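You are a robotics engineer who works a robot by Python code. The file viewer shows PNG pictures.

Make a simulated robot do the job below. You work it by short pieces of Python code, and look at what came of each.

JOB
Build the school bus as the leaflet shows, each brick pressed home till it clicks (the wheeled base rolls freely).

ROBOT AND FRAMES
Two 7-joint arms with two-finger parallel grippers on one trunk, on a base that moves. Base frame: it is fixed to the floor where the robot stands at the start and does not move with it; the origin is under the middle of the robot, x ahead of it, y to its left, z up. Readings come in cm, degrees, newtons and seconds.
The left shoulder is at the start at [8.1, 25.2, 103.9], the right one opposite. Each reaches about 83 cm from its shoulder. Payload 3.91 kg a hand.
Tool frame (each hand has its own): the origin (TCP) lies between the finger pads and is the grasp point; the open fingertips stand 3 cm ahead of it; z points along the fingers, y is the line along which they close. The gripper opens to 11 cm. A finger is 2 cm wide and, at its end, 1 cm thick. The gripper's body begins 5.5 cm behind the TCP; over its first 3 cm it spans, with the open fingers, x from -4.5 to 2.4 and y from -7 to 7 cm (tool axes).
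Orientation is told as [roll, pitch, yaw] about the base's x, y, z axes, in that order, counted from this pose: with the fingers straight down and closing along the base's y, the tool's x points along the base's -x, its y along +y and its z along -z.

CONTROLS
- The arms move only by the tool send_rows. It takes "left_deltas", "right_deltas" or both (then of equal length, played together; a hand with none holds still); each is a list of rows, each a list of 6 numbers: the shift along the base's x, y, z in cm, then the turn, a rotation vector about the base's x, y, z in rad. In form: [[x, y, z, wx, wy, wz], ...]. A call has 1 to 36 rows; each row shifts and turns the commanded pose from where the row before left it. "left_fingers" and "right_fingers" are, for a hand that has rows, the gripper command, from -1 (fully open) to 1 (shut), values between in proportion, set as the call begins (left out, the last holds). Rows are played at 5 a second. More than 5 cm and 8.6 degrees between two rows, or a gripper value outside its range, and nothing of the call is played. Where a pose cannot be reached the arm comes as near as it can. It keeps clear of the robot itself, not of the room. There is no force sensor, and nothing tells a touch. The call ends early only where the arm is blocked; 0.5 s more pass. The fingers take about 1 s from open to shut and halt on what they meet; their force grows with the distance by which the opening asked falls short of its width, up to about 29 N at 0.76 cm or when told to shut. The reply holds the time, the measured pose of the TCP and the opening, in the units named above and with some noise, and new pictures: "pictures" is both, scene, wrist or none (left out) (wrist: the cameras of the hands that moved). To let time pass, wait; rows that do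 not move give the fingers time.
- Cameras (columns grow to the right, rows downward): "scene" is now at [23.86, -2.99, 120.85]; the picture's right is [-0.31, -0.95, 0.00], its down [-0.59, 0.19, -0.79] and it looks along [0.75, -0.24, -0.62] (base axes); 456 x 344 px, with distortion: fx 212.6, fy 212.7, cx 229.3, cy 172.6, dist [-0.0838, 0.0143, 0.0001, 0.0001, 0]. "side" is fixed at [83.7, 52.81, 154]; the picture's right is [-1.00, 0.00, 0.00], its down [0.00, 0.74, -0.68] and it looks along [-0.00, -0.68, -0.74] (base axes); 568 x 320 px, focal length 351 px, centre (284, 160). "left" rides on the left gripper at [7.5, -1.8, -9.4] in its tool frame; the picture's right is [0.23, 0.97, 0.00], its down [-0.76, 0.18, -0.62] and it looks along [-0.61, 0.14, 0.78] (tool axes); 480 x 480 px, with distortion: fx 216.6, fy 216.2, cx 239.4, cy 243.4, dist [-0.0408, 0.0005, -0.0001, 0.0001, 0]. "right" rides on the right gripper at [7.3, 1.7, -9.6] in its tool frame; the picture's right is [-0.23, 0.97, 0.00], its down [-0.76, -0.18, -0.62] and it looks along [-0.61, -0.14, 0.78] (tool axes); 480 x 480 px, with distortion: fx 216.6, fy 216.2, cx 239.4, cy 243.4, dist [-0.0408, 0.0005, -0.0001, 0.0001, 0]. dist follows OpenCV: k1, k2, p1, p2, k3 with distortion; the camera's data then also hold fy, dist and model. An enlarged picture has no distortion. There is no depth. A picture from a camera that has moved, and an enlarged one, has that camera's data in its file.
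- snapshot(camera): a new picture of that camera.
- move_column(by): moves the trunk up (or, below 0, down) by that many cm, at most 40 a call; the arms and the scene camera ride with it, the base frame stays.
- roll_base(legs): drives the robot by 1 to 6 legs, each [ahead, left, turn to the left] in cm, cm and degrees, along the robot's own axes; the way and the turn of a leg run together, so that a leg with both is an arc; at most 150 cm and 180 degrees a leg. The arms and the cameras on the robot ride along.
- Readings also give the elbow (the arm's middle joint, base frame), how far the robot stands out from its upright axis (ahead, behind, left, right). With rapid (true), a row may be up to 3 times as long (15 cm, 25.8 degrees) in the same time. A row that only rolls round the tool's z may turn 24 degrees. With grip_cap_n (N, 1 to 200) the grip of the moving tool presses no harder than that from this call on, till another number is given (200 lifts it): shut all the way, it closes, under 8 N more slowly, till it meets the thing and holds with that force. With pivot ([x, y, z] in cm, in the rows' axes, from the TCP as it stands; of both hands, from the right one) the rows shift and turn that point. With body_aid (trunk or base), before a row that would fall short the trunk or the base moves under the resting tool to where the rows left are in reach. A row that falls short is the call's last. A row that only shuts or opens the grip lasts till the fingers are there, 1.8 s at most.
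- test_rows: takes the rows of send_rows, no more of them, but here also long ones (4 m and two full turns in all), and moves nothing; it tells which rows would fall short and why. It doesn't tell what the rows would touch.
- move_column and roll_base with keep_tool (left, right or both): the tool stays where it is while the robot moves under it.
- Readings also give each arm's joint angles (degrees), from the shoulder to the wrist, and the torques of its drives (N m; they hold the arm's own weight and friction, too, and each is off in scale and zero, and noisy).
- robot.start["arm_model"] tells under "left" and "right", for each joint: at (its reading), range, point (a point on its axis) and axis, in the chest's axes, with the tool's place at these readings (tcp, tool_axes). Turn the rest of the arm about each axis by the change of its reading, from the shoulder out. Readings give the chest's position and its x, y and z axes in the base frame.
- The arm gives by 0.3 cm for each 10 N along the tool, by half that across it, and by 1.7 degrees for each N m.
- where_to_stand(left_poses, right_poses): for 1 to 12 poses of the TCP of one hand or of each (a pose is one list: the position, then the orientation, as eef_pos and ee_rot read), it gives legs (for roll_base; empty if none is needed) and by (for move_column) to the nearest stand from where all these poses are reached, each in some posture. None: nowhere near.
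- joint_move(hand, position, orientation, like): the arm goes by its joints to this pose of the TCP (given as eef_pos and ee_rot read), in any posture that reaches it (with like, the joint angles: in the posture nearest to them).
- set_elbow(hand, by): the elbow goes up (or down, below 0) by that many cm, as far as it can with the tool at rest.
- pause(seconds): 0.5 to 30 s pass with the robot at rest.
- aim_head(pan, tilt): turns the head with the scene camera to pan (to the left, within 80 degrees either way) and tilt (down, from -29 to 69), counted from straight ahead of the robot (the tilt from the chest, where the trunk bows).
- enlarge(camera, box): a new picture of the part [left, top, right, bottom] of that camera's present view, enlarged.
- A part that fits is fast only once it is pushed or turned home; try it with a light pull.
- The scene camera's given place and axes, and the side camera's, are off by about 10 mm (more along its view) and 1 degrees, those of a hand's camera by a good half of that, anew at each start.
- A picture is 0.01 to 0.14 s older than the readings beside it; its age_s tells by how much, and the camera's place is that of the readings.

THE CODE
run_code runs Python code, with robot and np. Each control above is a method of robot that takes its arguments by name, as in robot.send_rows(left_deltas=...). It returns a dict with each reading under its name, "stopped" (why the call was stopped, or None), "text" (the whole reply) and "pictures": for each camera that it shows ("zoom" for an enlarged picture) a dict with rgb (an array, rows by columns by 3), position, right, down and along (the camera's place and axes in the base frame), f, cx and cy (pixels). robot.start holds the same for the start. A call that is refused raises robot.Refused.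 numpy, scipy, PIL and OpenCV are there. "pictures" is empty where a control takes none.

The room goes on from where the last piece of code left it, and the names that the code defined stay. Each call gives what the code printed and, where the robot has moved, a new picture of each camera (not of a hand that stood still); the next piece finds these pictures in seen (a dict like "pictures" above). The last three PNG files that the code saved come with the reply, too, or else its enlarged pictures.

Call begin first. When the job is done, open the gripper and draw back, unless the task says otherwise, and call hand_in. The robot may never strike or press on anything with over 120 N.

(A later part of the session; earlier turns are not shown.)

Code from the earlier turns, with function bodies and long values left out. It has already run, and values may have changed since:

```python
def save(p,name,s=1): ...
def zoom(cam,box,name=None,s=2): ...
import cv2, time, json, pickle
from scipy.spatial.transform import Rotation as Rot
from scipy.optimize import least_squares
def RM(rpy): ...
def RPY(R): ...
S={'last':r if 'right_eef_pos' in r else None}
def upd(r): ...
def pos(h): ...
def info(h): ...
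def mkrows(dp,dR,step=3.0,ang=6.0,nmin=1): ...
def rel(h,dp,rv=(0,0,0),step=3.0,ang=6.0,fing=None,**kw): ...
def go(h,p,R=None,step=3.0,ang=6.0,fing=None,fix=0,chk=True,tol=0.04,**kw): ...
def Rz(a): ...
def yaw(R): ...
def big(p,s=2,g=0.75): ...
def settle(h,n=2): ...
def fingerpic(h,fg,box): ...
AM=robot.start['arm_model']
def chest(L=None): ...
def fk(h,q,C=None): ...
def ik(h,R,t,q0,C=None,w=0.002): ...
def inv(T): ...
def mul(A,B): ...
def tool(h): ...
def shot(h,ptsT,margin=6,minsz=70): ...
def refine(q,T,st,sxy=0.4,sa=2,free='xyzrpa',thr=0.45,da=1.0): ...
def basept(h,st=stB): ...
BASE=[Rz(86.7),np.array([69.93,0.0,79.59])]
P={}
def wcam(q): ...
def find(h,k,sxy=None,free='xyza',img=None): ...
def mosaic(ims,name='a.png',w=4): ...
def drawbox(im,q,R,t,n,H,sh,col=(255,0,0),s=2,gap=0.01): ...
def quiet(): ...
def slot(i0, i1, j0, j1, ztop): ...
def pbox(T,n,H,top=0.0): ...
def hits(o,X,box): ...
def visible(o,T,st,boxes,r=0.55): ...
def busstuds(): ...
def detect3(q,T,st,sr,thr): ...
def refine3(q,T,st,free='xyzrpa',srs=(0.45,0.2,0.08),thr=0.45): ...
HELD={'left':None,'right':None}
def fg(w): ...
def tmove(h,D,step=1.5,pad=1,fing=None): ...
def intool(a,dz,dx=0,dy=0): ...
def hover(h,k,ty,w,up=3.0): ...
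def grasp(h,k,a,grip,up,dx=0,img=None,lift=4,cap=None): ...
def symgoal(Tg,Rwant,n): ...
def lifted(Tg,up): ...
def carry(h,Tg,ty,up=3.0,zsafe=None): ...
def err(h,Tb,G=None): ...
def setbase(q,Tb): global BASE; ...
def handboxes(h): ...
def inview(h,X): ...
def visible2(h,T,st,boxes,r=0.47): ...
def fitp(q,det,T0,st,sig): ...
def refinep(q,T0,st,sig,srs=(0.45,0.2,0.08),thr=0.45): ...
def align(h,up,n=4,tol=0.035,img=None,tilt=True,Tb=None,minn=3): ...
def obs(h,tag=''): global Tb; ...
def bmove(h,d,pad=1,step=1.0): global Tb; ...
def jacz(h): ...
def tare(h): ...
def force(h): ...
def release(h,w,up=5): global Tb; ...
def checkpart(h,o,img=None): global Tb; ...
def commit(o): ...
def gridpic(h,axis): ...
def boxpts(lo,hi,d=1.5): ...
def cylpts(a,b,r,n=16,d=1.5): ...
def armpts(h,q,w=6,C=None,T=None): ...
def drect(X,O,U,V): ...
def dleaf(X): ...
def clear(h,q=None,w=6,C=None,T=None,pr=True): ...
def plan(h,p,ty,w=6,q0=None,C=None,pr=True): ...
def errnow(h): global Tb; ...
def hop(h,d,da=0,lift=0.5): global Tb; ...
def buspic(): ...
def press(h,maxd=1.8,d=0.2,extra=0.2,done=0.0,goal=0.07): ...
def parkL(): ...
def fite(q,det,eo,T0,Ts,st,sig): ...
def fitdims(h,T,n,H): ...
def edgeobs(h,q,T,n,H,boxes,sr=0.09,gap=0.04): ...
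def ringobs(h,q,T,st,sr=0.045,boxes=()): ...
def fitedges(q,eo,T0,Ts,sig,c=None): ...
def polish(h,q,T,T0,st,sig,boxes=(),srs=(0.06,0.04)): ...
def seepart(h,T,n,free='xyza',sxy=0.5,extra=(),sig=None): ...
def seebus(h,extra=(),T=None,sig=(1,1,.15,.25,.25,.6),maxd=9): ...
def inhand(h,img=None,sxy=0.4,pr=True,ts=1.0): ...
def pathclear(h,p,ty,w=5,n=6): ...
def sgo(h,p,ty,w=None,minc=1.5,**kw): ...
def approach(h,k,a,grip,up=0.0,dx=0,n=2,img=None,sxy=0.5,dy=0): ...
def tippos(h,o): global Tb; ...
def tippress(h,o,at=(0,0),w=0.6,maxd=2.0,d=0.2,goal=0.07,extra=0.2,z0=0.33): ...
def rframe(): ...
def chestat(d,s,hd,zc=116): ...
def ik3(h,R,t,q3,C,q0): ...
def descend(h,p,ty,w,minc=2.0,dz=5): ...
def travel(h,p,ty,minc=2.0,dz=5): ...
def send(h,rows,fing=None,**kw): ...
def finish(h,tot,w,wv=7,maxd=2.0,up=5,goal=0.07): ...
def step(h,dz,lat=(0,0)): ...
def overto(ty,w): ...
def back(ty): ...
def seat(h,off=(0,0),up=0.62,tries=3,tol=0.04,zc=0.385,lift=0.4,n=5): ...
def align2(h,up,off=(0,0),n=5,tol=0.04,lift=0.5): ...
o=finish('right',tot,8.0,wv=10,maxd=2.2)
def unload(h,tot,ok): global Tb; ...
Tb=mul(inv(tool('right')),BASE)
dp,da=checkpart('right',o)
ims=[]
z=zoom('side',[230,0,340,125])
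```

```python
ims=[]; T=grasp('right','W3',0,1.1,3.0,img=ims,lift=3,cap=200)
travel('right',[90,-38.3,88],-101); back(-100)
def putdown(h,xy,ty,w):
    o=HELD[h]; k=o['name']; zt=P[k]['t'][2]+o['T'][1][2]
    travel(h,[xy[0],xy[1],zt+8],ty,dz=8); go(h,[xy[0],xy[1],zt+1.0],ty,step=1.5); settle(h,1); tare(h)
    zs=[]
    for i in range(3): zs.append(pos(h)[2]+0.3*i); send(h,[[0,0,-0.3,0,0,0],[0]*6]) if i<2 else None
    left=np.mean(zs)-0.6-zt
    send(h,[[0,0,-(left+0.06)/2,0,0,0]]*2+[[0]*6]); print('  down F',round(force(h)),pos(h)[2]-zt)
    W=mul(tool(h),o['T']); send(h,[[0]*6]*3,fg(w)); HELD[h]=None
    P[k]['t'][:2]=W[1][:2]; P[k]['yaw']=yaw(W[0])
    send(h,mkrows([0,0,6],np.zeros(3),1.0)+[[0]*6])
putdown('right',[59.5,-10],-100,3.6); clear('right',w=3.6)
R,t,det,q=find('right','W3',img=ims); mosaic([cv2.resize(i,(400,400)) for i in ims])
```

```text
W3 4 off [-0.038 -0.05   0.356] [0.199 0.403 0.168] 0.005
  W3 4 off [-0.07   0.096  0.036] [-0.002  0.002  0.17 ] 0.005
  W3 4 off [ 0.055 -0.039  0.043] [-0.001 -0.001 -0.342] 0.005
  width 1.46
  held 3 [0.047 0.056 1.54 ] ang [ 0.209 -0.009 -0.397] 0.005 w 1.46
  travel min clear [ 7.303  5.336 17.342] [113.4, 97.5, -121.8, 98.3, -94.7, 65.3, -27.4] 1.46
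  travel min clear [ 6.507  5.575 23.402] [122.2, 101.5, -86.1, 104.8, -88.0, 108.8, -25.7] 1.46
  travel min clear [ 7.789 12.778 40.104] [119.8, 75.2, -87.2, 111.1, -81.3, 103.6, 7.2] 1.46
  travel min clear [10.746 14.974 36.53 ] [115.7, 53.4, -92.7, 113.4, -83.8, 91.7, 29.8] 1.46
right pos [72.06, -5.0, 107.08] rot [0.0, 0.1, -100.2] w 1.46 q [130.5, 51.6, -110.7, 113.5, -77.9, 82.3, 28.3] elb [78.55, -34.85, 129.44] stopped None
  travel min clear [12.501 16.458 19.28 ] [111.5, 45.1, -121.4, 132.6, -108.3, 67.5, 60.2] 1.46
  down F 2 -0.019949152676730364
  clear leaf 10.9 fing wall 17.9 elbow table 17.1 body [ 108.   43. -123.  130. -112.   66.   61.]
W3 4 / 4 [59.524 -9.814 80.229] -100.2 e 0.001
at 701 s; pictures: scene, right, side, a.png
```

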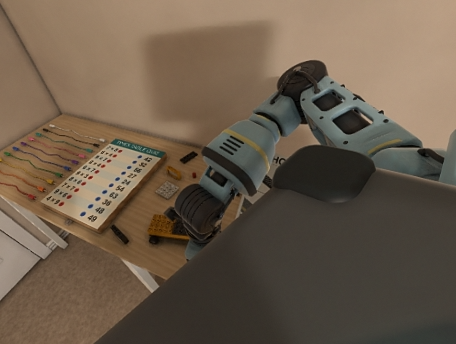

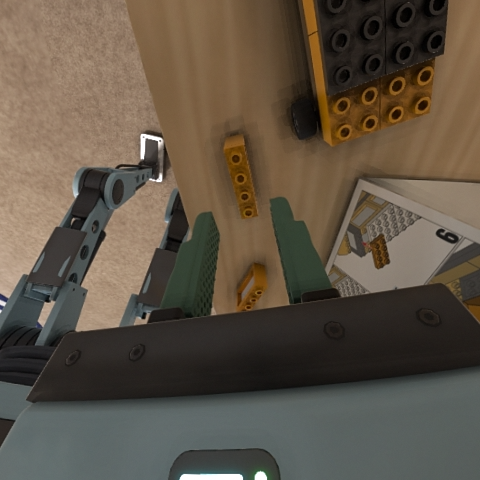

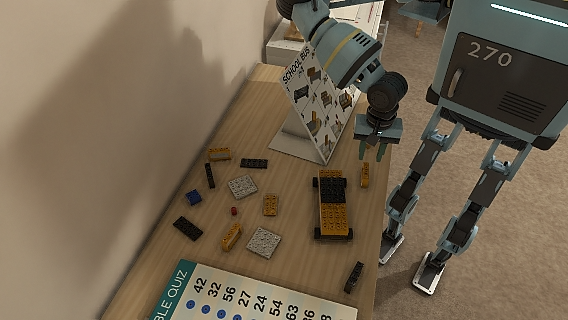

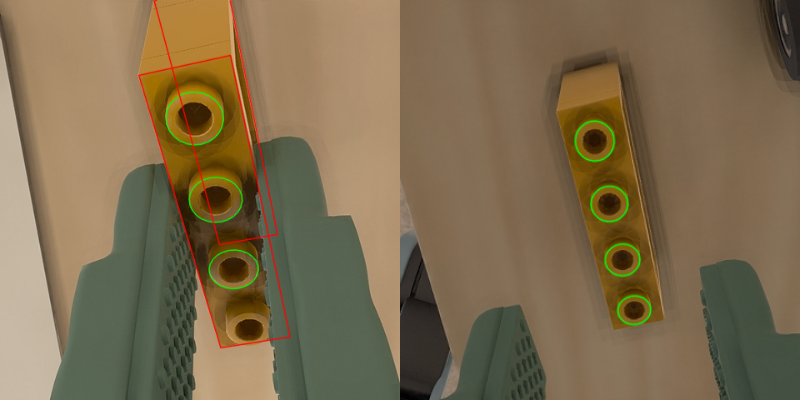

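```python
travel('right',[64,-8,100],-90,dz=8)
overto(-70,3.6); travel('right',[88,-42,112],-70,dz=15); travel('right',[81,-62,107],-70,dz=10); info('right'); _=plan('right',[80.4,-64,79.8],-70,3.6)
travel('right',P['R2']['t']+[0.5,0,10],-70,dz=6)
hover('right','R2',-70,3.6,up=2.0); clear('right',w=3.6); ims=[]
T=approach('right','R2',0,1.2,up=3.3,n=1,img=ims); mosaic(ims)
```

```text
travel min clear [12.776 16.639 23.181] [124.1, 50.1, -115.1, 129.0, -88.5, 73.8, 35.5] 3.54
  travel min clear [15.715 16.511 33.336] [130.3, 51.5, -110.5, 113.2, -77.4, 82.9, 17.6] 3.54
  travel min clear [ 8.388 14.882 39.95 ] [135.5, 74.9, -105.5, 111.0, -78.6, 98.7, -24.1] 3.54
  travel min clear [ 7.836  6.314 37.085] [124.7, 106.7, -86.3, 106.4, -89.2, 111.4, -60.9] 3.54
  travel min clear [11.193  6.5   36.726] [103.4, 136.6, -81.6, 104.7, -85.9, 94.8, -92.2] 3.54
right pos [81.13, -61.82, 107.19] rot [0.0, -0.1, -69.6] w 3.54 q [103.4, 136.6, -81.6, 104.7, -85.9, 94.8, -92.2] elb [51.07, -68.38, 123.47] stopped None
[80.4, -64, 79.8] -70 ik err 0.0  clear leaf 0.2 fore wall 7.0 body table 9.3 body [ 128.  135. -129.   89. -105.   66.  -98.]
  travel min clear [ 5.414  6.468 17.721] [115.0, 134.8, -114.8, 96.9, -98.2, 71.5, -96.1] 3.54
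  clear leaf 2.6 fore wall 7.0 body table 13.0 body [ 118.  134. -123.   94. -100.   66.  -96.]
  R2 1 off [-0.163 -0.013  0.43 ] [-0.2  0.  -0. ] 0.003
  R2 1 off [ 0.015 -0.013  0.001] [-0.2  0.  -0. ] 0.005
at 723 s; pictures: scene, right, side, a.png
```

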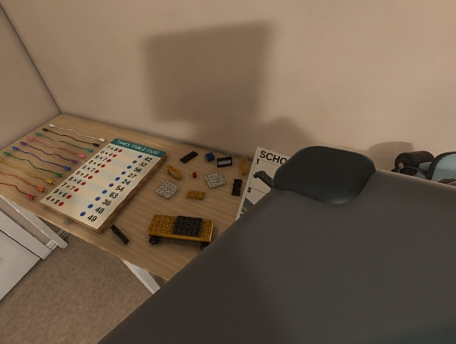

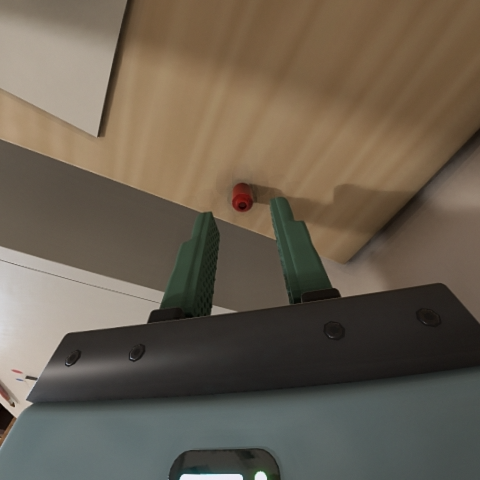

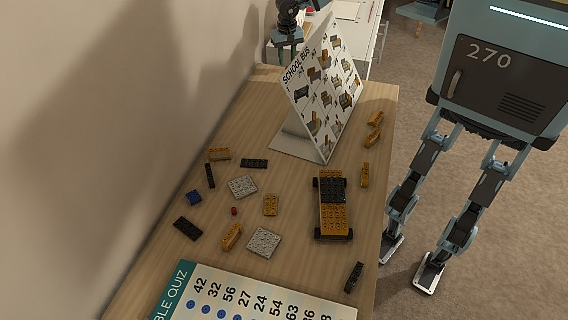

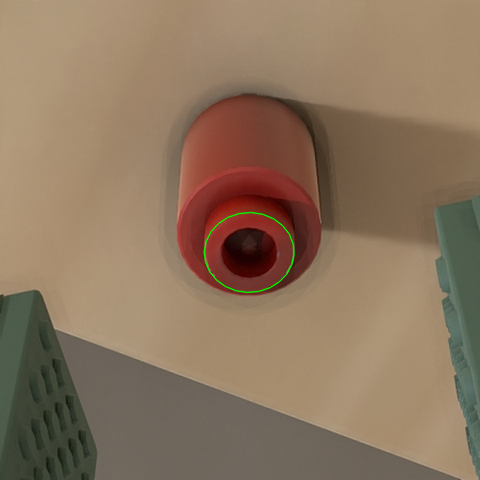

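```python
info('right'); clear('right',w=3.6); qn=np.array(S['last']['right_joint angles']); Rc,tc=chest()
for sh in ([0,0,0],[0,-6,0],[-2,-12,0],[0,0,4],[-2,-12,4]):
  o=[]
  for q3 in (-60,-80,-100,-120,-145):
    q,e=ik3('right',RM([0,0,-70]),np.array([80.4,-64,79.9]),q3,(Rc,tc+sh),qn); c=clear('right',q,3.6,(Rc,tc+sh),pr=False); o.append(f"{q3}: e{e:.1f} L{c[0]:.1f} q2={q[1]:.0f} E{np.round(fk('right',q,(Rc,tc+sh))[2][3])}")
  print(sh,o)
```

```text
right pos [80.36, -64.04, 83.02] rot [-0.2, 0.0, -70.2] w 3.54 q [119.7, 133.8, -123.7, 92.9, -100.4, 66.0, -96.3] elb [52.53, -67.21, 114.86] stopped None
  clear leaf 2.4 fore wall 6.9 body table 12.6 body [ 120.  134. -124.   93. -100.   66.  -96.]
[0, 0, 0] ['-60: e0.1 L0.1 q2=147 E[ 50. -63. 102.]', '-80: e0.0 L0.1 q2=147 E[ 50. -63. 102.]', '-100: e0.0 L0.1 q2=147 E[ 50. -63. 102.]', '-120: e0.0 L0.1 q2=147 E[ 50. -63. 103.]', '-145: e0.0 L2.7 q2=125 E[ 57. -67. 119.]']
[0, -6, 0] ['-60: e0.1 L0.2 q2=147 E[ 50. -68. 102.]', '-80: e0.0 L0.2 q2=147 E[ 50. -68. 102.]', '-100: e0.0 L0.2 q2=147 E[ 50. -68. 102.]', '-120: e0.0 L0.2 q2=147 E[ 50. -68. 102.]', '-145: e0.0 L3.3 q2=128 E[ 56. -73. 115.]']
[-2, -12, 0] ['-60: e0.0 L7.3 q2=108 E[ 72. -66. 128.]', '-80: e0.0 L7.0 q2=105 E[ 69. -69. 127.]', '-100: e0.0 L6.8 q2=105 E[ 67. -72. 125.]', '-120: e0.0 L6.5 q2=108 E[ 64. -74. 123.]', '-145: e0.0 L4.4 q2=127 E[ 56. -77. 111.]']
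[0, 0, 4] ['-60: e0.1 L0.4 q2=147 E[ 50. -62. 105.]', '-80: e0.0 L0.4 q2=147 E[ 50. -62. 105.]', '-100: e0.0 L0.4 q2=147 E[ 50. -62. 105.]', '-120: e0.0 L0.4 q2=147 E[ 50. -62. 105.]', '-145: e0.0 L4.1 q2=117 E[ 61. -65. 123.]']
[-2, -12, 4] ['-60: e0.0 L7.3 q2=100 E[ 71. -67. 128.]', '-80: e0.0 L7.2 q2=99 E[ 70. -69. 128.]', '-100: e0.0 L7.1 q2=99 E[ 69. -70. 127.]', '-120: e0.0 L6.9 q2=100 E[ 67. -72. 126.]', '-145: e0.0 L6.1 q2=111 E[ 62. -75. 121.]']
at 723 s; pictures: none, as the robot has not moved
```

```python
def ikz(h,R,t,ez,q0,C=None):
    rg=np.array(AM[h]['range']); q0=np.clip(q0,rg[:,0]+.5,rg[:,1]-.5)
    def f(q):
        R2,t2,pts=fk(h,q,C); return np.r_[t2-t,20*Rot.from_matrix(R2@R.T).as_rotvec(),0.1*(pts[3][2]-ez)]
    s=least_squares(f,q0,bounds=(rg[:,0],rg[:,1])); return s.x,np.linalg.norm(s.fun[:6])
for zz in (83,79.9):
    q=qn
    for ez in (115,118,121,124,126,128):
        q,e=ikz('right',RM([0,0,-70]),np.array([80.4,-64,zz]),ez,q); print(zz,ez,round(e,1),np.round(fk('right',q)[2][3]),end=''); clear('right',q,3.6)
```

```text
83 115 0.0 [ 53. -68. 115.]  clear leaf 2.2 fore wall 7.0 body table 12.5 body [ 120.  134. -124.   93. -101.   66.  -96.]
83 118 0.0 [ 54. -68. 118.]  clear leaf 3.1 fore wall 7.0 body table 12.4 body [ 112.  131. -125.   93.  -95.   59.  -95.]
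83 121 0.0 [ 56. -67. 121.]  clear leaf 4.3 fore wall 7.0 body table 12.4 body [ 103.  127. -125.   93.  -89.   52.  -95.]
83 124 0.0 [ 59. -66. 124.]  clear leaf 5.2 fore wall 7.0 body table 12.5 body [  92.  122. -123.   93.  -81.   43.  -96.]
83 126 0.0 [ 61. -65. 126.]  clear leaf 6.0 fore wall 7.0 body table 12.4 body [  82.  119. -121.   93.  -74.   37.  -98.]
83 128 0.0 [ 64. -63. 128.]  clear leaf 6.6 fore wall 7.0 body table 12.5 body [  67.  116. -115.   93.  -62.   30. -104.]
79.9 115 0.0 [ 54. -67. 115.]  clear leaf 1.8 fore wall 7.0 body table 9.4 body [ 120.  131. -131.   89.  -99.   59.  -96.]
79.9 118 0.0 [ 56. -67. 118.]  clear leaf 2.4 fore wall 7.0 body table 9.3 body [ 112.  126. -132.   89.  -93.   52.  -95.]
79.9 121 0.0 [ 59. -66. 121.]  clear leaf 3.4 fore wall 7.0 body table 9.3 body [ 101.  121. -131.   89.  -85.   43.  -96.]
79.9 124 0.0 [ 62. -65. 124.]  clear leaf 4.7 fore wall 7.0 body table 9.3 body [  86.  115. -128.   89.  -73.   34.  -99.]
79.9 126 0.0 [ 66. -62. 126.]  clear leaf 5.5 fore wall 7.0 body table 9.4 body [  68.  110. -120.   89.  -57.   25. -107.]
79.9 128 0.0 [ 72. -57. 128.]  clear leaf 6.5 fore wall 7.0 body table 9.4 body [  17.  106.  -89.   89.   -0.   16. -150.]
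at 723 s; pictures: none, as the robot has not moved
```

```python
rel('right',[0,0,1.5]); upd(robot.set_elbow(hand='right',by=9.5)); info('right'); clear('right',w=3.6)
rel('right',[0,0,-1.5]); settle('right',1); clear('right',w=3.6); info('right')
_=plan('right',[80.4,-64,79.8],-70,3.6)
if _[0][0]>3:
    ims=[]; T=approach('right','R2',0,1.2,up=3.3,n=1)
    T=grasp('right','R2',0,1.2,3.3,img=ims,lift=3,cap=15); mosaic(ims); clear('right',w=1.5)
```

```text
right pos [80.41, -64.08, 84.57] rot [-0.3, 0.0, -70.2] w 3.54 q [87.4, 122.9, -119.2, 94.5, -79.1, 44.0, -96.2] elb [58.51, -66.44, 125.51] stopped None
  clear leaf 6.2 fore wall 7.1 body table 14.0 body [  87.  123. -119.   94.  -79.   44.  -96.]
  clear leaf 5.4 fore wall 7.1 body table 12.5 body [  89.  121. -122.   93.  -79.   42.  -96.]
right pos [80.34, -64.09, 83.1] rot [-0.2, 0.1, -70.2] w 3.54 q [88.6, 121.2, -122.3, 93.0, -78.7, 41.9, -96.4] elb [59.49, -66.11, 124.29] stopped None
[80.4, -64, 79.8] -70 ik err 0.0  clear leaf 4.1 fore wall 7.0 body table 9.3 body [  92.  117. -130.   89.  -77.   37.  -97.]
  R2 1 off [-0.019  0.082  0.061] [-0.2 -0.1  0. ] 0.004
  R2 1 off [-0.013 -0.014 -0.003] [0.2 0.1 0. ] 0.004
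  R2 1 off [0.1   0.041 0.29 ] [0.1 0.1 0. ] 0.004
  R2 1 off [-0.026  0.034  0.001] [0.2 0.1 0. ] 0.006
  width 1.46
  held 0 [0.077 0.079 1.401] ang [ 0.  0. -0.] 9 w 1.46
  !! poor in-hand fit 0 9
  clear leaf 5.3 fore wall 7.2 body table 12.2 body [  87.  121. -123.   93.  -78.   40.  -96.]
at 731 s; pictures: scene, right, side, a.png
```

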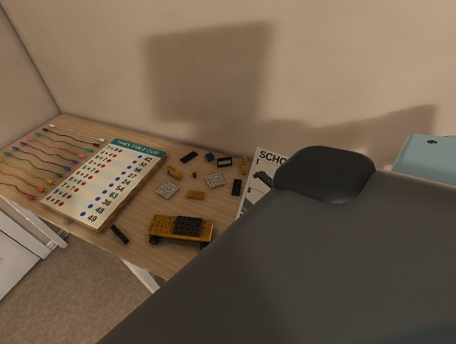

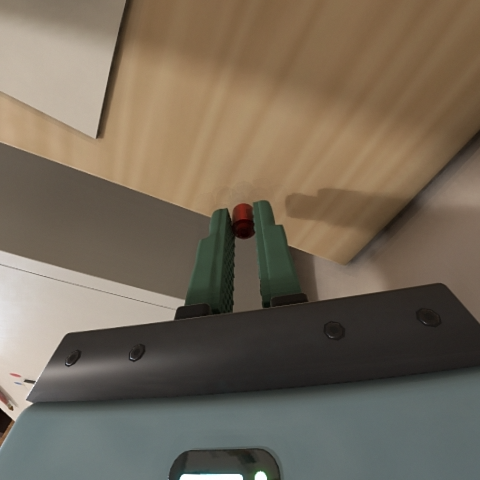

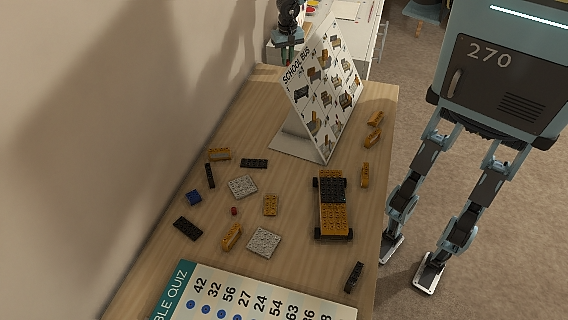

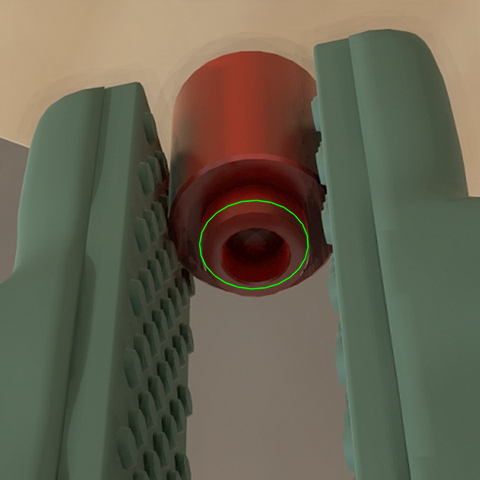

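```python
back(-100); putdown('right',[61.3,-1.5],-100,3.6); clear('right',w=3.6); ims=[]
R,t,det,q=find('right','R2',img=ims); mosaic(ims)
```

```text
travel min clear [ 6.876  7.26  19.543] [73.1, 145.4, -76.4, 102.9, -64.2, 77.6, -102.1] 1.46
  travel min clear [ 7.643 10.674 40.924] [-0.4, 123.9, 14.9, 111.3, -61.1, 73.9, -18.6] 1.46
  travel min clear [10.87  19.588 36.511] [-31.3, 138.0, 43.1, 112.8, -66.3, 65.8, 22.7] 1.46
right pos [72.0, -4.95, 107.09] rot [0.0, -0.1, -100.0] w 1.46 q [-21.9, 146.3, 30.2, 113.3, -56.2, 56.2, 16.4] elb [72.22, -31.18, 142.06] stopped None
Traceback (most recent call last):
  File "code99", line 6, in putdown
    travel(h,[xy[0],xy[1],zt+8],ty,dz=8); go(h,[xy[0],xy[1],zt+1.0],ty,step=1.5); settle(h,1); tare(h)
    ~~~~~~^^^^^^^^^^^^^^^^^^^^^^^^^^^^^^
  File "code82", line 9, in travel
    sgo(h,p0+(p-p0)*i/n,y0+dy*i/n,None,minc=minc,step=2.0); m.append(clear(h,w=S['last'][h+'_grip_width'],pr=False))
    ~~~^^^^^^^^^^^^^^^^^^^^^^^^^^^^^^^^^^^^^^^^^^^^^^^^^^^
  File "code68", line 12, in sgo
    return go(h,p,ty,fing=None if w is None else fg(w),**kw)
  File "code17", line 10, in go
    if 'every row' not in t: raise RuntimeError(t)
                             ^^^^^^^^^^^^^^^^^^^^^
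RuntimeError: right hand would fall short: row 4 (row 4: joint 1, 2 at its end (1 is at the shoulder); short by 1.1 cm and 0.0 degrees; another posture of the arm reaches the last pose; with body_aid the robot looks for a place from which the rows are in reach)
at 748 s; pictures: scene, right, side
```

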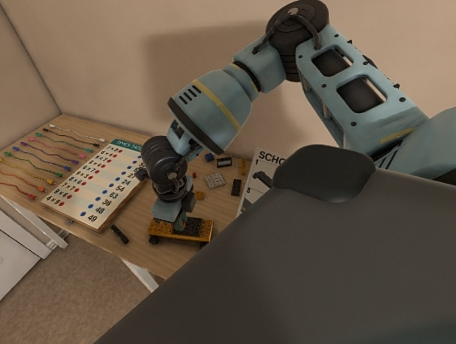

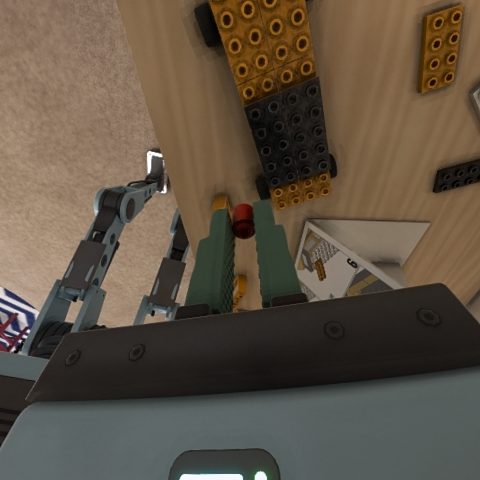

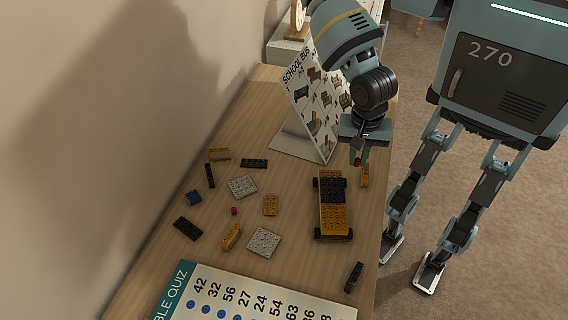

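```python
info('right'); travel('right',[64,-8,110],-40,dz=10)
def drive(x,y,hd):
    x0,y0,h0=S['last']['robot x, y, heading']
    if abs(hd-h0)>1.5: r=upd(robot.roll_base(legs=[[0,0,float(hd-h0)]])); assert not r['stopped'],r['stopped']
    x0,y0,h0=S['last']['robot x, y, heading']; d=Rz(h0).T@[x-x0,y-y0,0]
    if np.linalg.norm(d)>1: r=upd(robot.roll_base(legs=[[float(d[0]),float(d[1]),0]])); assert not r['stopped'],r['stopped']
    print('at',S['last']['robot x, y, heading'],S['last']['chest position'])
drive(29.5,0,-16); upd(robot.move_column(by=-5)); info('right'); info('left'); clear('right')
q0=np.array(S['last']['right_joint angles'])
q1,e=ik('right',RM([0,0,-60]),np.array([62,-10,108]),np.array([129,14,-70,119,-67,103,-26])); print(q1,e)
for s in np.linspace(0,1,9):
    q=q0+(q1-q0)*s; R,t,pts=fk('right',q); print(t,RPY(R),pts[3],end=''); clear('right',q,1.5)
```

```text
right pos [64.94, -2.81, 93.95] rot [-0.3, 0.2, -100.1] w 1.46 q [-51.9, 145.5, 47.7, 116.9, -86.7, 55.6, 44.5] elb [77.14, -25.96, 130.08] stopped None
  travel min clear [17.676 18.162 28.938] [-32.3, 132.5, 58.5, 127.6, -68.5, 75.0, -20.5] 1.46
at [29.24, -0.35, -14.0] [30.84, -1.17, 121.79]
right pos [59.0, -29.63, 105.01] rot [-0.3, 0.0, -104.0] w 1.46 q [-7.5, 140.1, 40.7, 131.5, -59.0, 62.2, -25.4] elb [39.53, -49.85, 137.03] stopped None
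left pos [69.46, 23.29, 107.99] rot [-0.1, 0.1, -14.8] w 11.0 q [93.3, 71.2, -40.7, 133.6, 105.8, -115.3, 62.4] elb [60.88, 49.21, 113.1] stopped None
  clear leaf 12.2 fing wall 37.7 body table 34.4 body [ -8. 140.  41. 132. -59.  62. -25.]
[122.88   15.371 -76.701 116.459 -76.06  100.163 -30.943] 0.00014550090952369593
[ 59.029 -29.569 104.973] [  -0.375   -0.004 -104.071] [ 39.507 -49.513 137.026]  clear leaf 14.2 fing wall 37.7 body table 34.4 body [ -8. 140.  41. 132. -59.  62. -25.]
[ 58.445 -38.494 108.302] [   4.237    6.052 -119.318] [ 29.929 -54.139 134.037]  clear leaf 13.2 fing wall 36.0 body table 35.4 upper [  9. 125.  26. 130. -61.  67. -26.]
[ 56.772 -43.405 108.369] [   2.664   16.022 -128.85 ] [ 23.74  -57.333 126.985]  clear leaf 12.7 fing wall 35.4 cam table 34.9 upper [ 25. 109.  11. 128. -63.  72. -27.]
[ 56.871 -43.675 106.35 ] [  -2.761   26.258 -131.875] [ 22.75  -59.087 118.161]  clear leaf 11.7 fing wall 35.0 cam table 33.9 body [ 41.  93.  -3. 126. -65.  76. -27.]
[ 59.261 -39.597 104.657] [  -7.7     34.481 -127.146] [ 27.186 -59.268 110.464]  clear leaf 10.5 fing wall 34.1 cam table 27.9 elbow [ 58.  78. -18. 124. -68.  81. -28.]
[ 62.3   -32.282 104.815] [  -7.802   38.434 -113.434] [ 35.615 -57.627 106.409]  clear leaf 9.7 body wall 33.0 body table 23.5 elbow [ 74.  62. -33. 122. -70.  86. -29.]
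[ 63.915 -23.525 106.417] [ -3.088  34.803 -93.357] [ 45.451 -53.899 107.269]  clear leaf 12.0 body wall 31.5 wrist table 24.2 elbow [ 90.  47. -47. 120. -72.  91. -30.]
[ 63.42  -15.473 107.841] [  0.723  21.553 -74.231] [ 53.839 -47.979 112.687]  clear leaf 11.9 elbow wall 34.1 wrist table 29.8 elbow [107.  31. -62. 118. -74.  95. -30.]
[ 62. -10. 108.] [ -0.  -0. -60.] [ 58.586 -40.056 120.865]  clear leaf 16.9 elbow wall 34.5 elbow table 34.7 upper [123.  15. -77. 116. -76. 100. -31.]
at 759 s; pictures: scene, right, left, side
```

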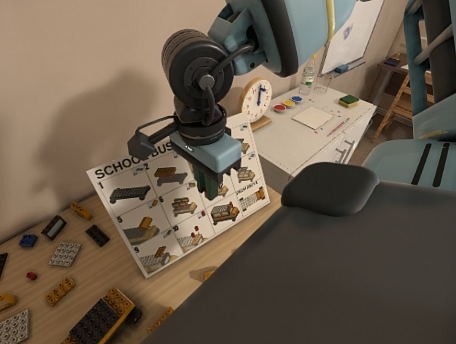

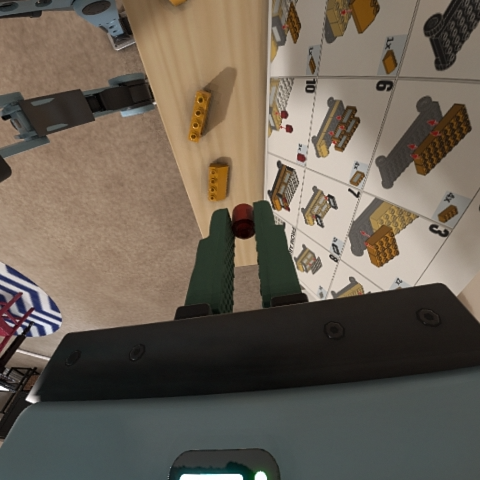

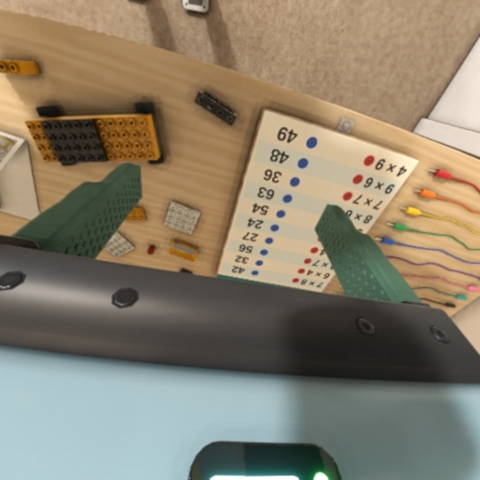

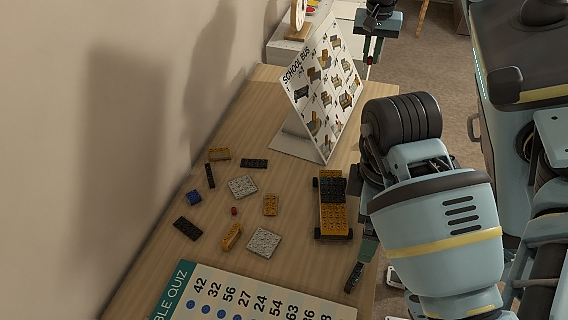

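```python
go('left',[72,32,106],-16)
r=upd(robot.joint_move(hand='right',position=[62,-10,108],orientation=[0,0,-60],like=[float(x) for x in q1])); info('right')
ims=[]; inhand('right',ims)
putdown('right',[61.3,-1.5],-60,3.6); clear('right',w=3.6)
R,t,det,q=find('right','R2',img=ims); mosaic([cv2.resize(i,(400,400)) for i in ims])
```

```text
Traceback (most recent call last):
  File "code106", line 3, in <module>
    r=upd(robot.joint_move(hand='right',position=[62,-10,108],orientation=[0,0,-60],like=[float(x) for x in q1])); info('right')
          ~~~~~~~~~~~~~~~~^^^^^^^^^^^^^^^^^^^^^^^^^^^^^^^^^^^^^^^^^^^^^^^^^^^^^^^^^^^^^^^^^^^^^^^^^^^^^^^^^^^^^^
Refused: it found no way there; nothing moved
at 760 s; pictures: scene, left, side
```

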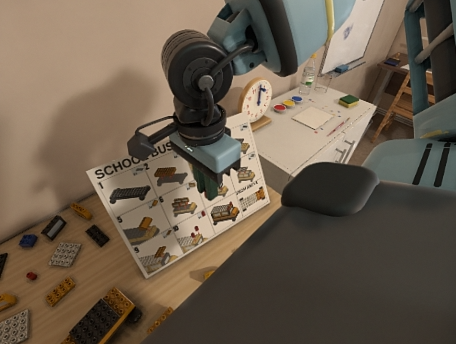

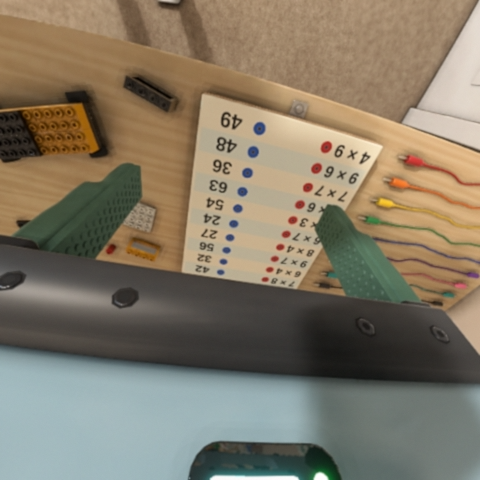

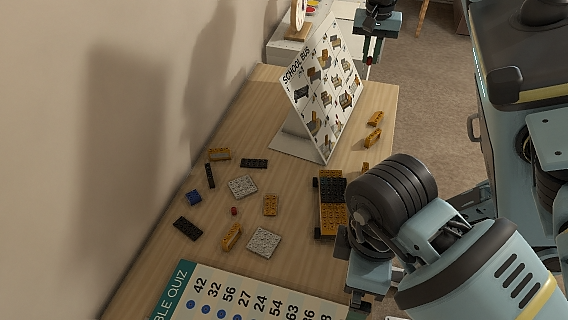

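```python
travel('right',[42,-54,107],-75,dz=10); info('right')
for i in range(3):
    ez=S['last']['right_elbow'][2]
    if ez<118: break
    upd(robot.set_elbow(hand='right',by=max(-10,116-ez))); info('right')
```

```text
travel min clear [16.109 40.56  29.535] [-39.1, 72.1, 90.9, 130.5, -78.8, 114.3, -94.1] 1.46
right pos [42.08, -54.09, 106.87] rot [0.3, -0.1, -75.2] w 1.46 q [-39.1, 72.1, 90.9, 130.5, -78.8, 114.3, -94.1] elb [14.07, -56.61, 112.36] stopped None
at 765 s; pictures: scene, right, side
```

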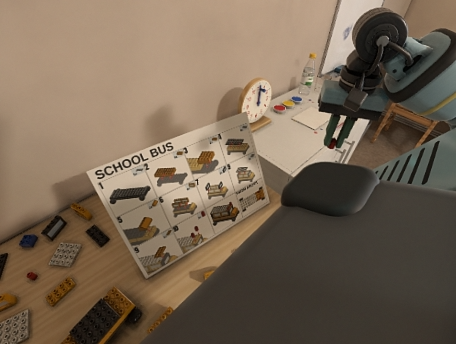

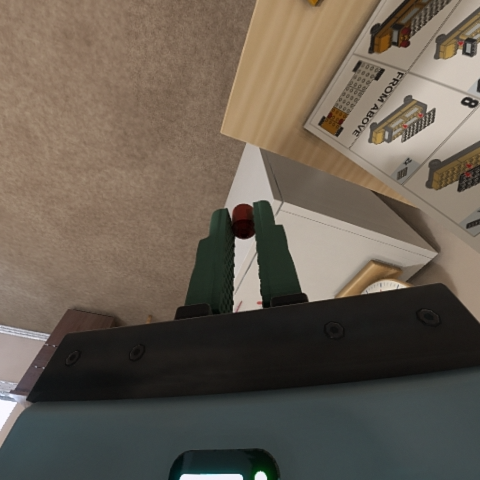

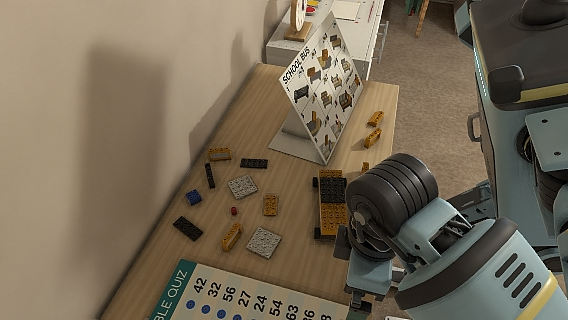

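```python
q0=np.array(S['last']['right_joint angles'])
tgt=np.array([55,-38,104]); q1,e=ik('right',RM([0,0,-70]),tgt,np.array([115,65,-80,130,-80,100,-70])); print(q1,e)
for s in np.linspace(0,1,7):
    q=q0+(q1-q0)*s; R,t,pts=fk('right',q); print(t,RPY(R),pts[3],end=''); clear('right',q,1.5)
try:
    r=upd(robot.joint_move(hand='right',position=[float(x) for x in tgt],orientation=[0,0,-70],like=[float(x) for x in q1])); info('right')
except robot.Refused as ex: print(ex)
```

```text
[117.808  72.097 -77.538 135.568 -78.266 100.    -59.57 ] 0.00019432796325816168
[ 41.918 -54.034 106.887] [  0.344  -0.131 -75.113] [ 14.063 -56.327 112.534]  clear leaf 20.3 fing wall 46.7 body table 29.5 elbow [-39.  72.  91. 130. -79. 114. -94.]
[ 45.269 -50.88  104.148] [  5.029   5.893 -74.546] [ 17.014 -56.968 108.816]  clear leaf 17.0 fing wall 44.5 body table 25.8 elbow [-13.  72.  63. 131. -79. 112. -88.]
[ 49.014 -46.933 102.893] [  7.914   9.789 -71.559] [ 21.265 -57.737 106.811]  clear leaf 14.9 fing wall 42.1 body table 23.8 elbow [ 13.  72.  35. 132. -79. 110. -83.]
[ 52.151 -42.914 102.789] [  8.602  10.881 -68.061] [ 25.911 -58.479 106.901]  clear leaf 13.9 fing wall 40.2 body table 23.9 elbow [ 39.  72.   7. 133. -79. 107. -77.]
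[ 54.165 -39.662 103.198] [  6.984   9.23  -65.894] [ 29.994 -59.053 109.008]  clear leaf 13.7 fing wall 39.2 body table 26.1 elbow [ 66.  72. -21. 134. -78. 105. -71.]
[ 55.046 -37.905 103.638] [  3.686   5.346 -66.331] [ 32.702 -59.36  112.65 ]  clear leaf 13.8 fing wall 38.9 body table 30.0 elbow [ 92.  72. -49. 135. -78. 102. -65.]
[ 55. -38. 104.] [ -0.   0. -70.] [ 33.526 -59.362 117.061]  clear leaf 13.8 fing wall 38.9 body table 33.4 body [118.  72. -78. 136. -78. 100. -60.]
it found no way there; nothing moved
at 765 s; pictures: scene, side
```

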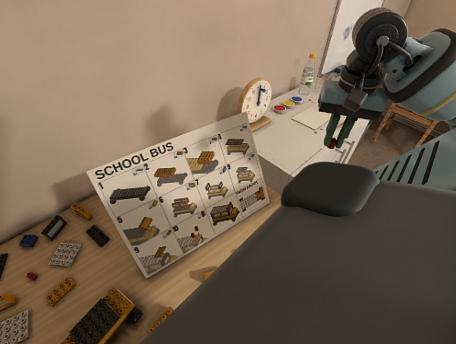

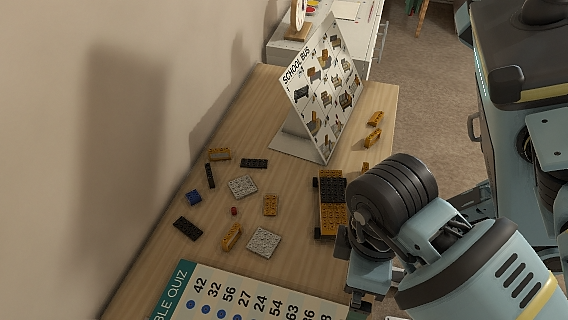

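```python
travel('right',[45,-51,93],-75,dz=8); info('right')
upd(robot.set_elbow(hand='right',by=-10)); info('right'); clear('right',w=1.5)
travel('right',[52,-42,92],-70,dz=6); info('right')
```

```text
travel min clear [11.373 44.591 22.429] [-46.4, 73.1, 67.5, 135.9, -97.2, 90.5, -89.4] 1.46
right pos [44.93, -50.98, 92.95] rot [0.0, 0.0, -74.8] w 1.46 q [-46.4, 73.1, 67.5, 135.9, -97.2, 90.5, -89.4] elb [14.57, -56.4, 112.23] stopped None
right pos [44.92, -50.94, 93.0] rot [-0.1, 0.1, -74.8] w 1.46 q [-8.3, 62.1, 40.1, 135.7, -104.1, 108.9, -92.9] elb [15.67, -54.4, 103.03] stopped None
  clear leaf 11.5 fing wall 44.8 body table 20.0 elbow [  -8.   62.   40.  136. -104.  109.  -93.]
  travel min clear [ 8.713 40.734 21.409] [-10.5, 107.1, 18.9, 138.2, -93.6, 68.0, -67.3] 1.46
right pos [51.94, -41.98, 92.12] rot [-0.2, 0.0, -70.1] w 1.46 q [-10.5, 107.1, 18.9, 138.2, -93.6, 68.0, -67.3] elb [29.43, -58.99, 122.59] stopped None
at 772 s; pictures: scene, right, side
```

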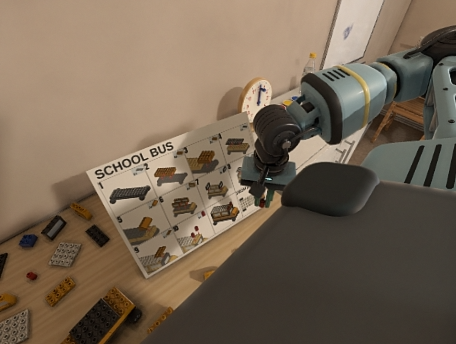

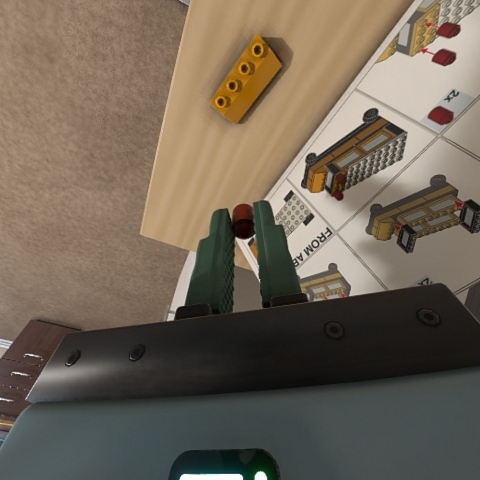

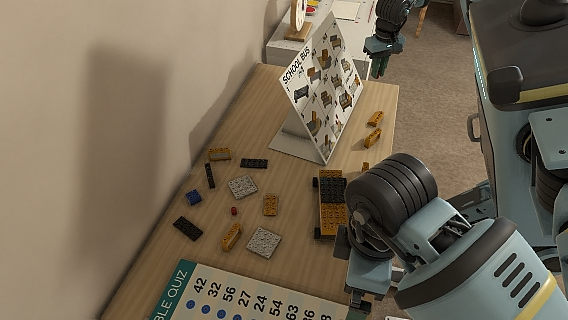

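```python
def q3s(h): L=S['last']; print(np.round(pos(h)),np.round(L[h+'_joint angles']),np.round(L[h+'_elbow']))
travel('right',[45,-51,92],-70,dz=6); q3s('right')
for i in range(3):
    ez=S['last']['right_elbow'][2]
    if ez<104.5: break
    upd(robot.set_elbow(hand='right',by=max(-10,103-ez))); q3s('right')
p0=pos('right')
for s in np.linspace(0,1,9)[1:]:
    if S['last']['right_joint angles'][1]>90: break
    sgo('right',p0+(np.array([55,-38,91])-p0)*s,-70)
    ez=S['last']['right_elbow'][2]
    if ez>104: upd(robot.set_elbow(hand='right',by=max(-10,102.5-ez)))
    q3s('right')
clear('right',w=1.5)
```

```text
travel min clear [ 9.54  42.418 21.241] [-16.0, 65.3, 42.6, 135.2, -103.8, 102.2, -97.0] 1.46
[ 45. -51.  92.] [ -16.   65.   43.  135. -104.  102.  -97.] [ 15. -55. 105.]
[ 45. -51.  92.] [ -10.   62.   39.  135. -106.  106.  -98.] [ 15. -54. 103.]
[ 46. -49.  92.] [  -5.   64.   33.  137. -106.  106.  -94.] [ 17. -55. 103.]
[ 48. -48.  92.] [   4.   65.   24.  137. -106.  108.  -89.] [ 19. -56. 102.]
[ 49. -46.  92.] [   9.   68.   16.  138. -105.  104.  -84.] [ 21. -56. 104.]
[ 50. -44.  91.] [  19.   69.    4.  138. -106.  104.  -80.] [ 23. -57. 104.]
[ 51. -43.  91.] [  29.   70.   -6.  138. -105.  104.  -76.] [ 25. -57. 104.]
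[ 53. -41.  91.] [  39.   67.  -17.  138. -106.  106.  -72.] [ 27. -57. 103.]
[ 54. -39.  91.] [  47.   63.  -24.  137. -107.  108.  -69.] [ 30. -57. 102.]
[ 55. -38.  91.] [  52.   60.  -31.  136. -109.  109.  -66.] [ 32. -56. 101.]
  clear leaf 7.2 fing wall 39.0 body table 18.1 elbow [  52.   60.  -31.  136. -109.  109.  -66.]
at 784 s; pictures: scene, right, side
```

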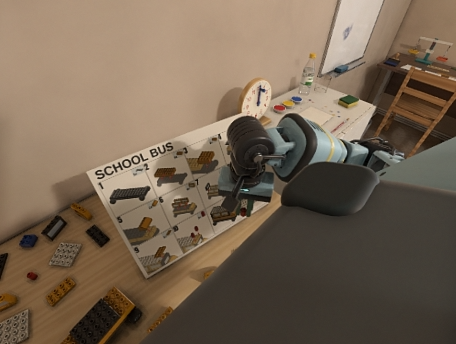

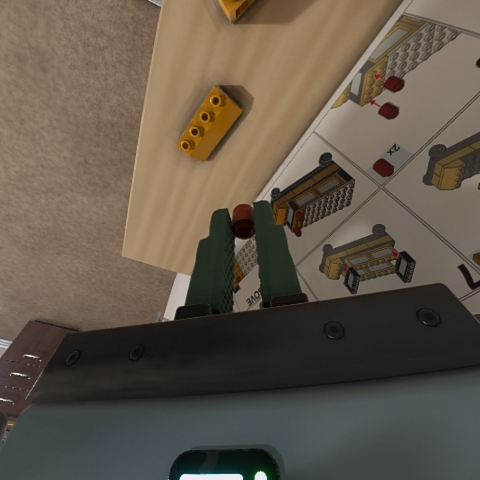

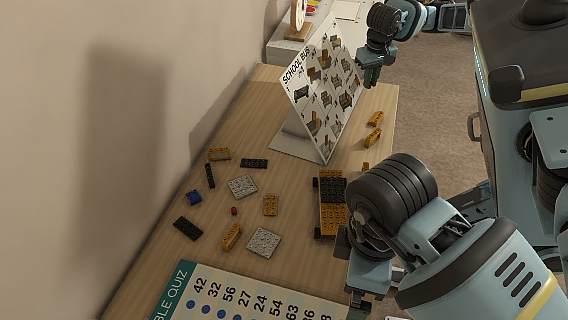

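```python
upd(robot.set_elbow(hand='right',by=8)); q3s('right')
travel('right',[59,-26,91],-60,dz=7); q3s('right')
putdown('right',[61.3,-1.5],-60,3.6); clear('right',w=3.6); ims=[]
R,t,det,q=find('right','R2',img=ims); mosaic(ims); q3s('right')
```

```text
[ 55. -38.  91.] [  80.   71.  -63.  136. -103.   94.  -62.] [ 33. -59. 109.]
  travel min clear [ 7.893 38.769 20.366] [87.6, 45.7, -72.0, 133.0, -105.0, 100.9, -51.4] 1.46
[ 59. -26.  91.] [  88.   46.  -72.  133. -105.  101.  -51.] [ 45. -53. 105.]
  travel min clear [ 8.807 35.555 17.054] [92.1, 2.5, -87.3, 109.8, -111.1, 98.6, -29.1] 1.46
  down F 2 -0.03135253488888168
  clear leaf 9.5 elbow wall 36.0 elbow table 15.2 body [  91.    2.  -89.  107. -112.   97.  -30.]
R2 1 / 1 [61.341 -1.484 78.34 ] -60.0 e 0
[61. -1. 86.] [  91.    2.  -89.  107. -112.   97.  -30.] [ 59. -32. 102.]
at 799 s; pictures: scene, right, side, a.png
```

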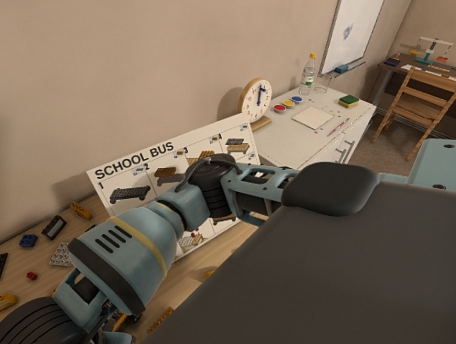

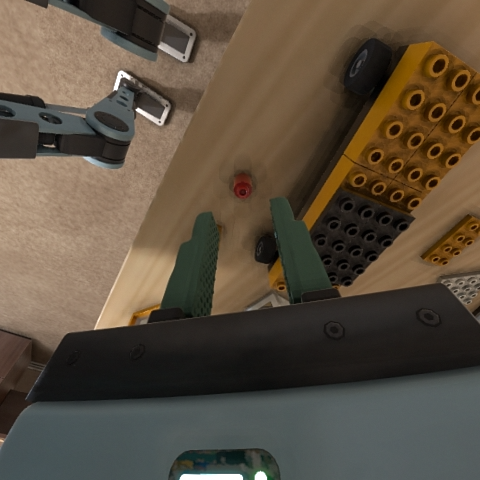

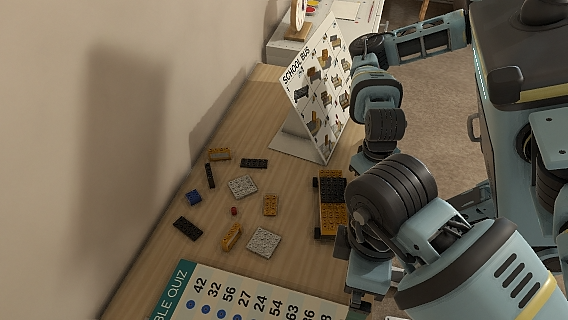

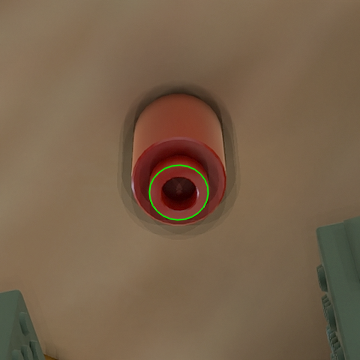

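```python
travel('right',[62,-8,96],-40,dz=10); travel('right',[60,-22,112],-16,dz=12); q3s('right')
go('left',[78,22,106],-16); q3s('left')
drive(38.85,4.85,-37); q3s('left'); q3s('right'); clear('left'); clear('right')
upd(robot.aim_head(pan=25,tilt=52))
for k,p,ty,w in [('K1',[107,5.6,79.8],-38,4),('K1e',[107,5.6,79.8],-128,8),('K2',[91.26,-16.25,79.8],-4.8,4),('K2e',[91.26,-16.25,79.8],-94.8,8),('W2',[101.47,-18.5,81.7],5.3,3.6),('KW2',[103.4,-10.4,81.7],-73.6,3.6),('bus',[70,6,84.5],-92,4)]:
    print(k,end=' '); _=plan('left',p,ty,w)
```

```text
travel min clear [ 9.533 34.506 20.213] [107.5, 12.5, -84.3, 118.3, -94.4, 97.3, -48.9] 3.54
  travel min clear [14.14  35.615 33.512] [128.7, 37.2, -75.2, 124.3, -67.1, 102.2, -87.3] 3.54
[ 60. -22. 112.] [129.  37. -75. 124. -67. 102. -87.] [ 51. -50. 123.]
[ 78.  22. 106.] [ 102.   66.  -58.  118.   95. -111.   50.] [ 64.  47. 114.]
at [38.78, 5.42, -37.2] [42.15, 2.96, 116.51]
[ 93.   7. 106.] [ 102.   66.  -58.  118.   95. -111.   50.] [ 89.  35. 114.]
[ 59. -27. 112.] [129.  37. -75. 124. -67. 102. -87.] [ 39. -49. 123.]
  clear leaf 25.2 fing wall 16.3 wrist table 31.0 elbow [ 102.   66.  -58.  118.   95. -111.   50.]
  clear leaf 18.9 fing wall 38.7 wrist table 34.8 upper [129.  37. -75. 124. -67. 102. -87.]
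K1 [107, 5.6, 79.8] -38 ik err 0.0  clear leaf 29.9 wrist wall 2.7 wrist table 9.3 body [ 84.  54. -71.  78.  74. -80.  22.]
K1e [107, 5.6, 79.8] -128 ik err 0.0  clear leaf 29.9 wrist wall 1.8 body table 9.3 body [ 87.  54. -76.  78.  76. -78. -68.]
K2 [91.26, -16.25, 79.8] -4.8 ik err 0.0  clear leaf 1.5 cam wall 11.0 wrist table 9.3 body [ 86.  25. -74.  80.  64. -88.  84.]
K2e [91.26, -16.25, 79.8] -94.8 ik err 0.0  clear leaf 4.4 wrist wall 10.5 body table 9.3 body [ 91.  26. -82.  80.  69. -84.  -4.]
W2 [101.47, -18.5, 81.7] 5.3 ik err 0.0  clear leaf 10.0 cam wall 0.9 wrist table 11.2 body [ 94.  17. -74.  50.  69. -84.  74.]
KW2 [103.4, -10.4, 81.7] -73.6 ik err 0.0  clear leaf 16.8 wrist wall 0.6 body table 11.2 body [ 93.  32. -77.  66.  73. -83.  -4.]
bus [70, 6, 84.5] -92 ik err 2.06  clear leaf 17.5 body wall 26.6 elbow table 12.8 body [ 72.  51. -78. 144.  60. -99.  34.]
at 812 s; pictures: scene, right, left, side
```

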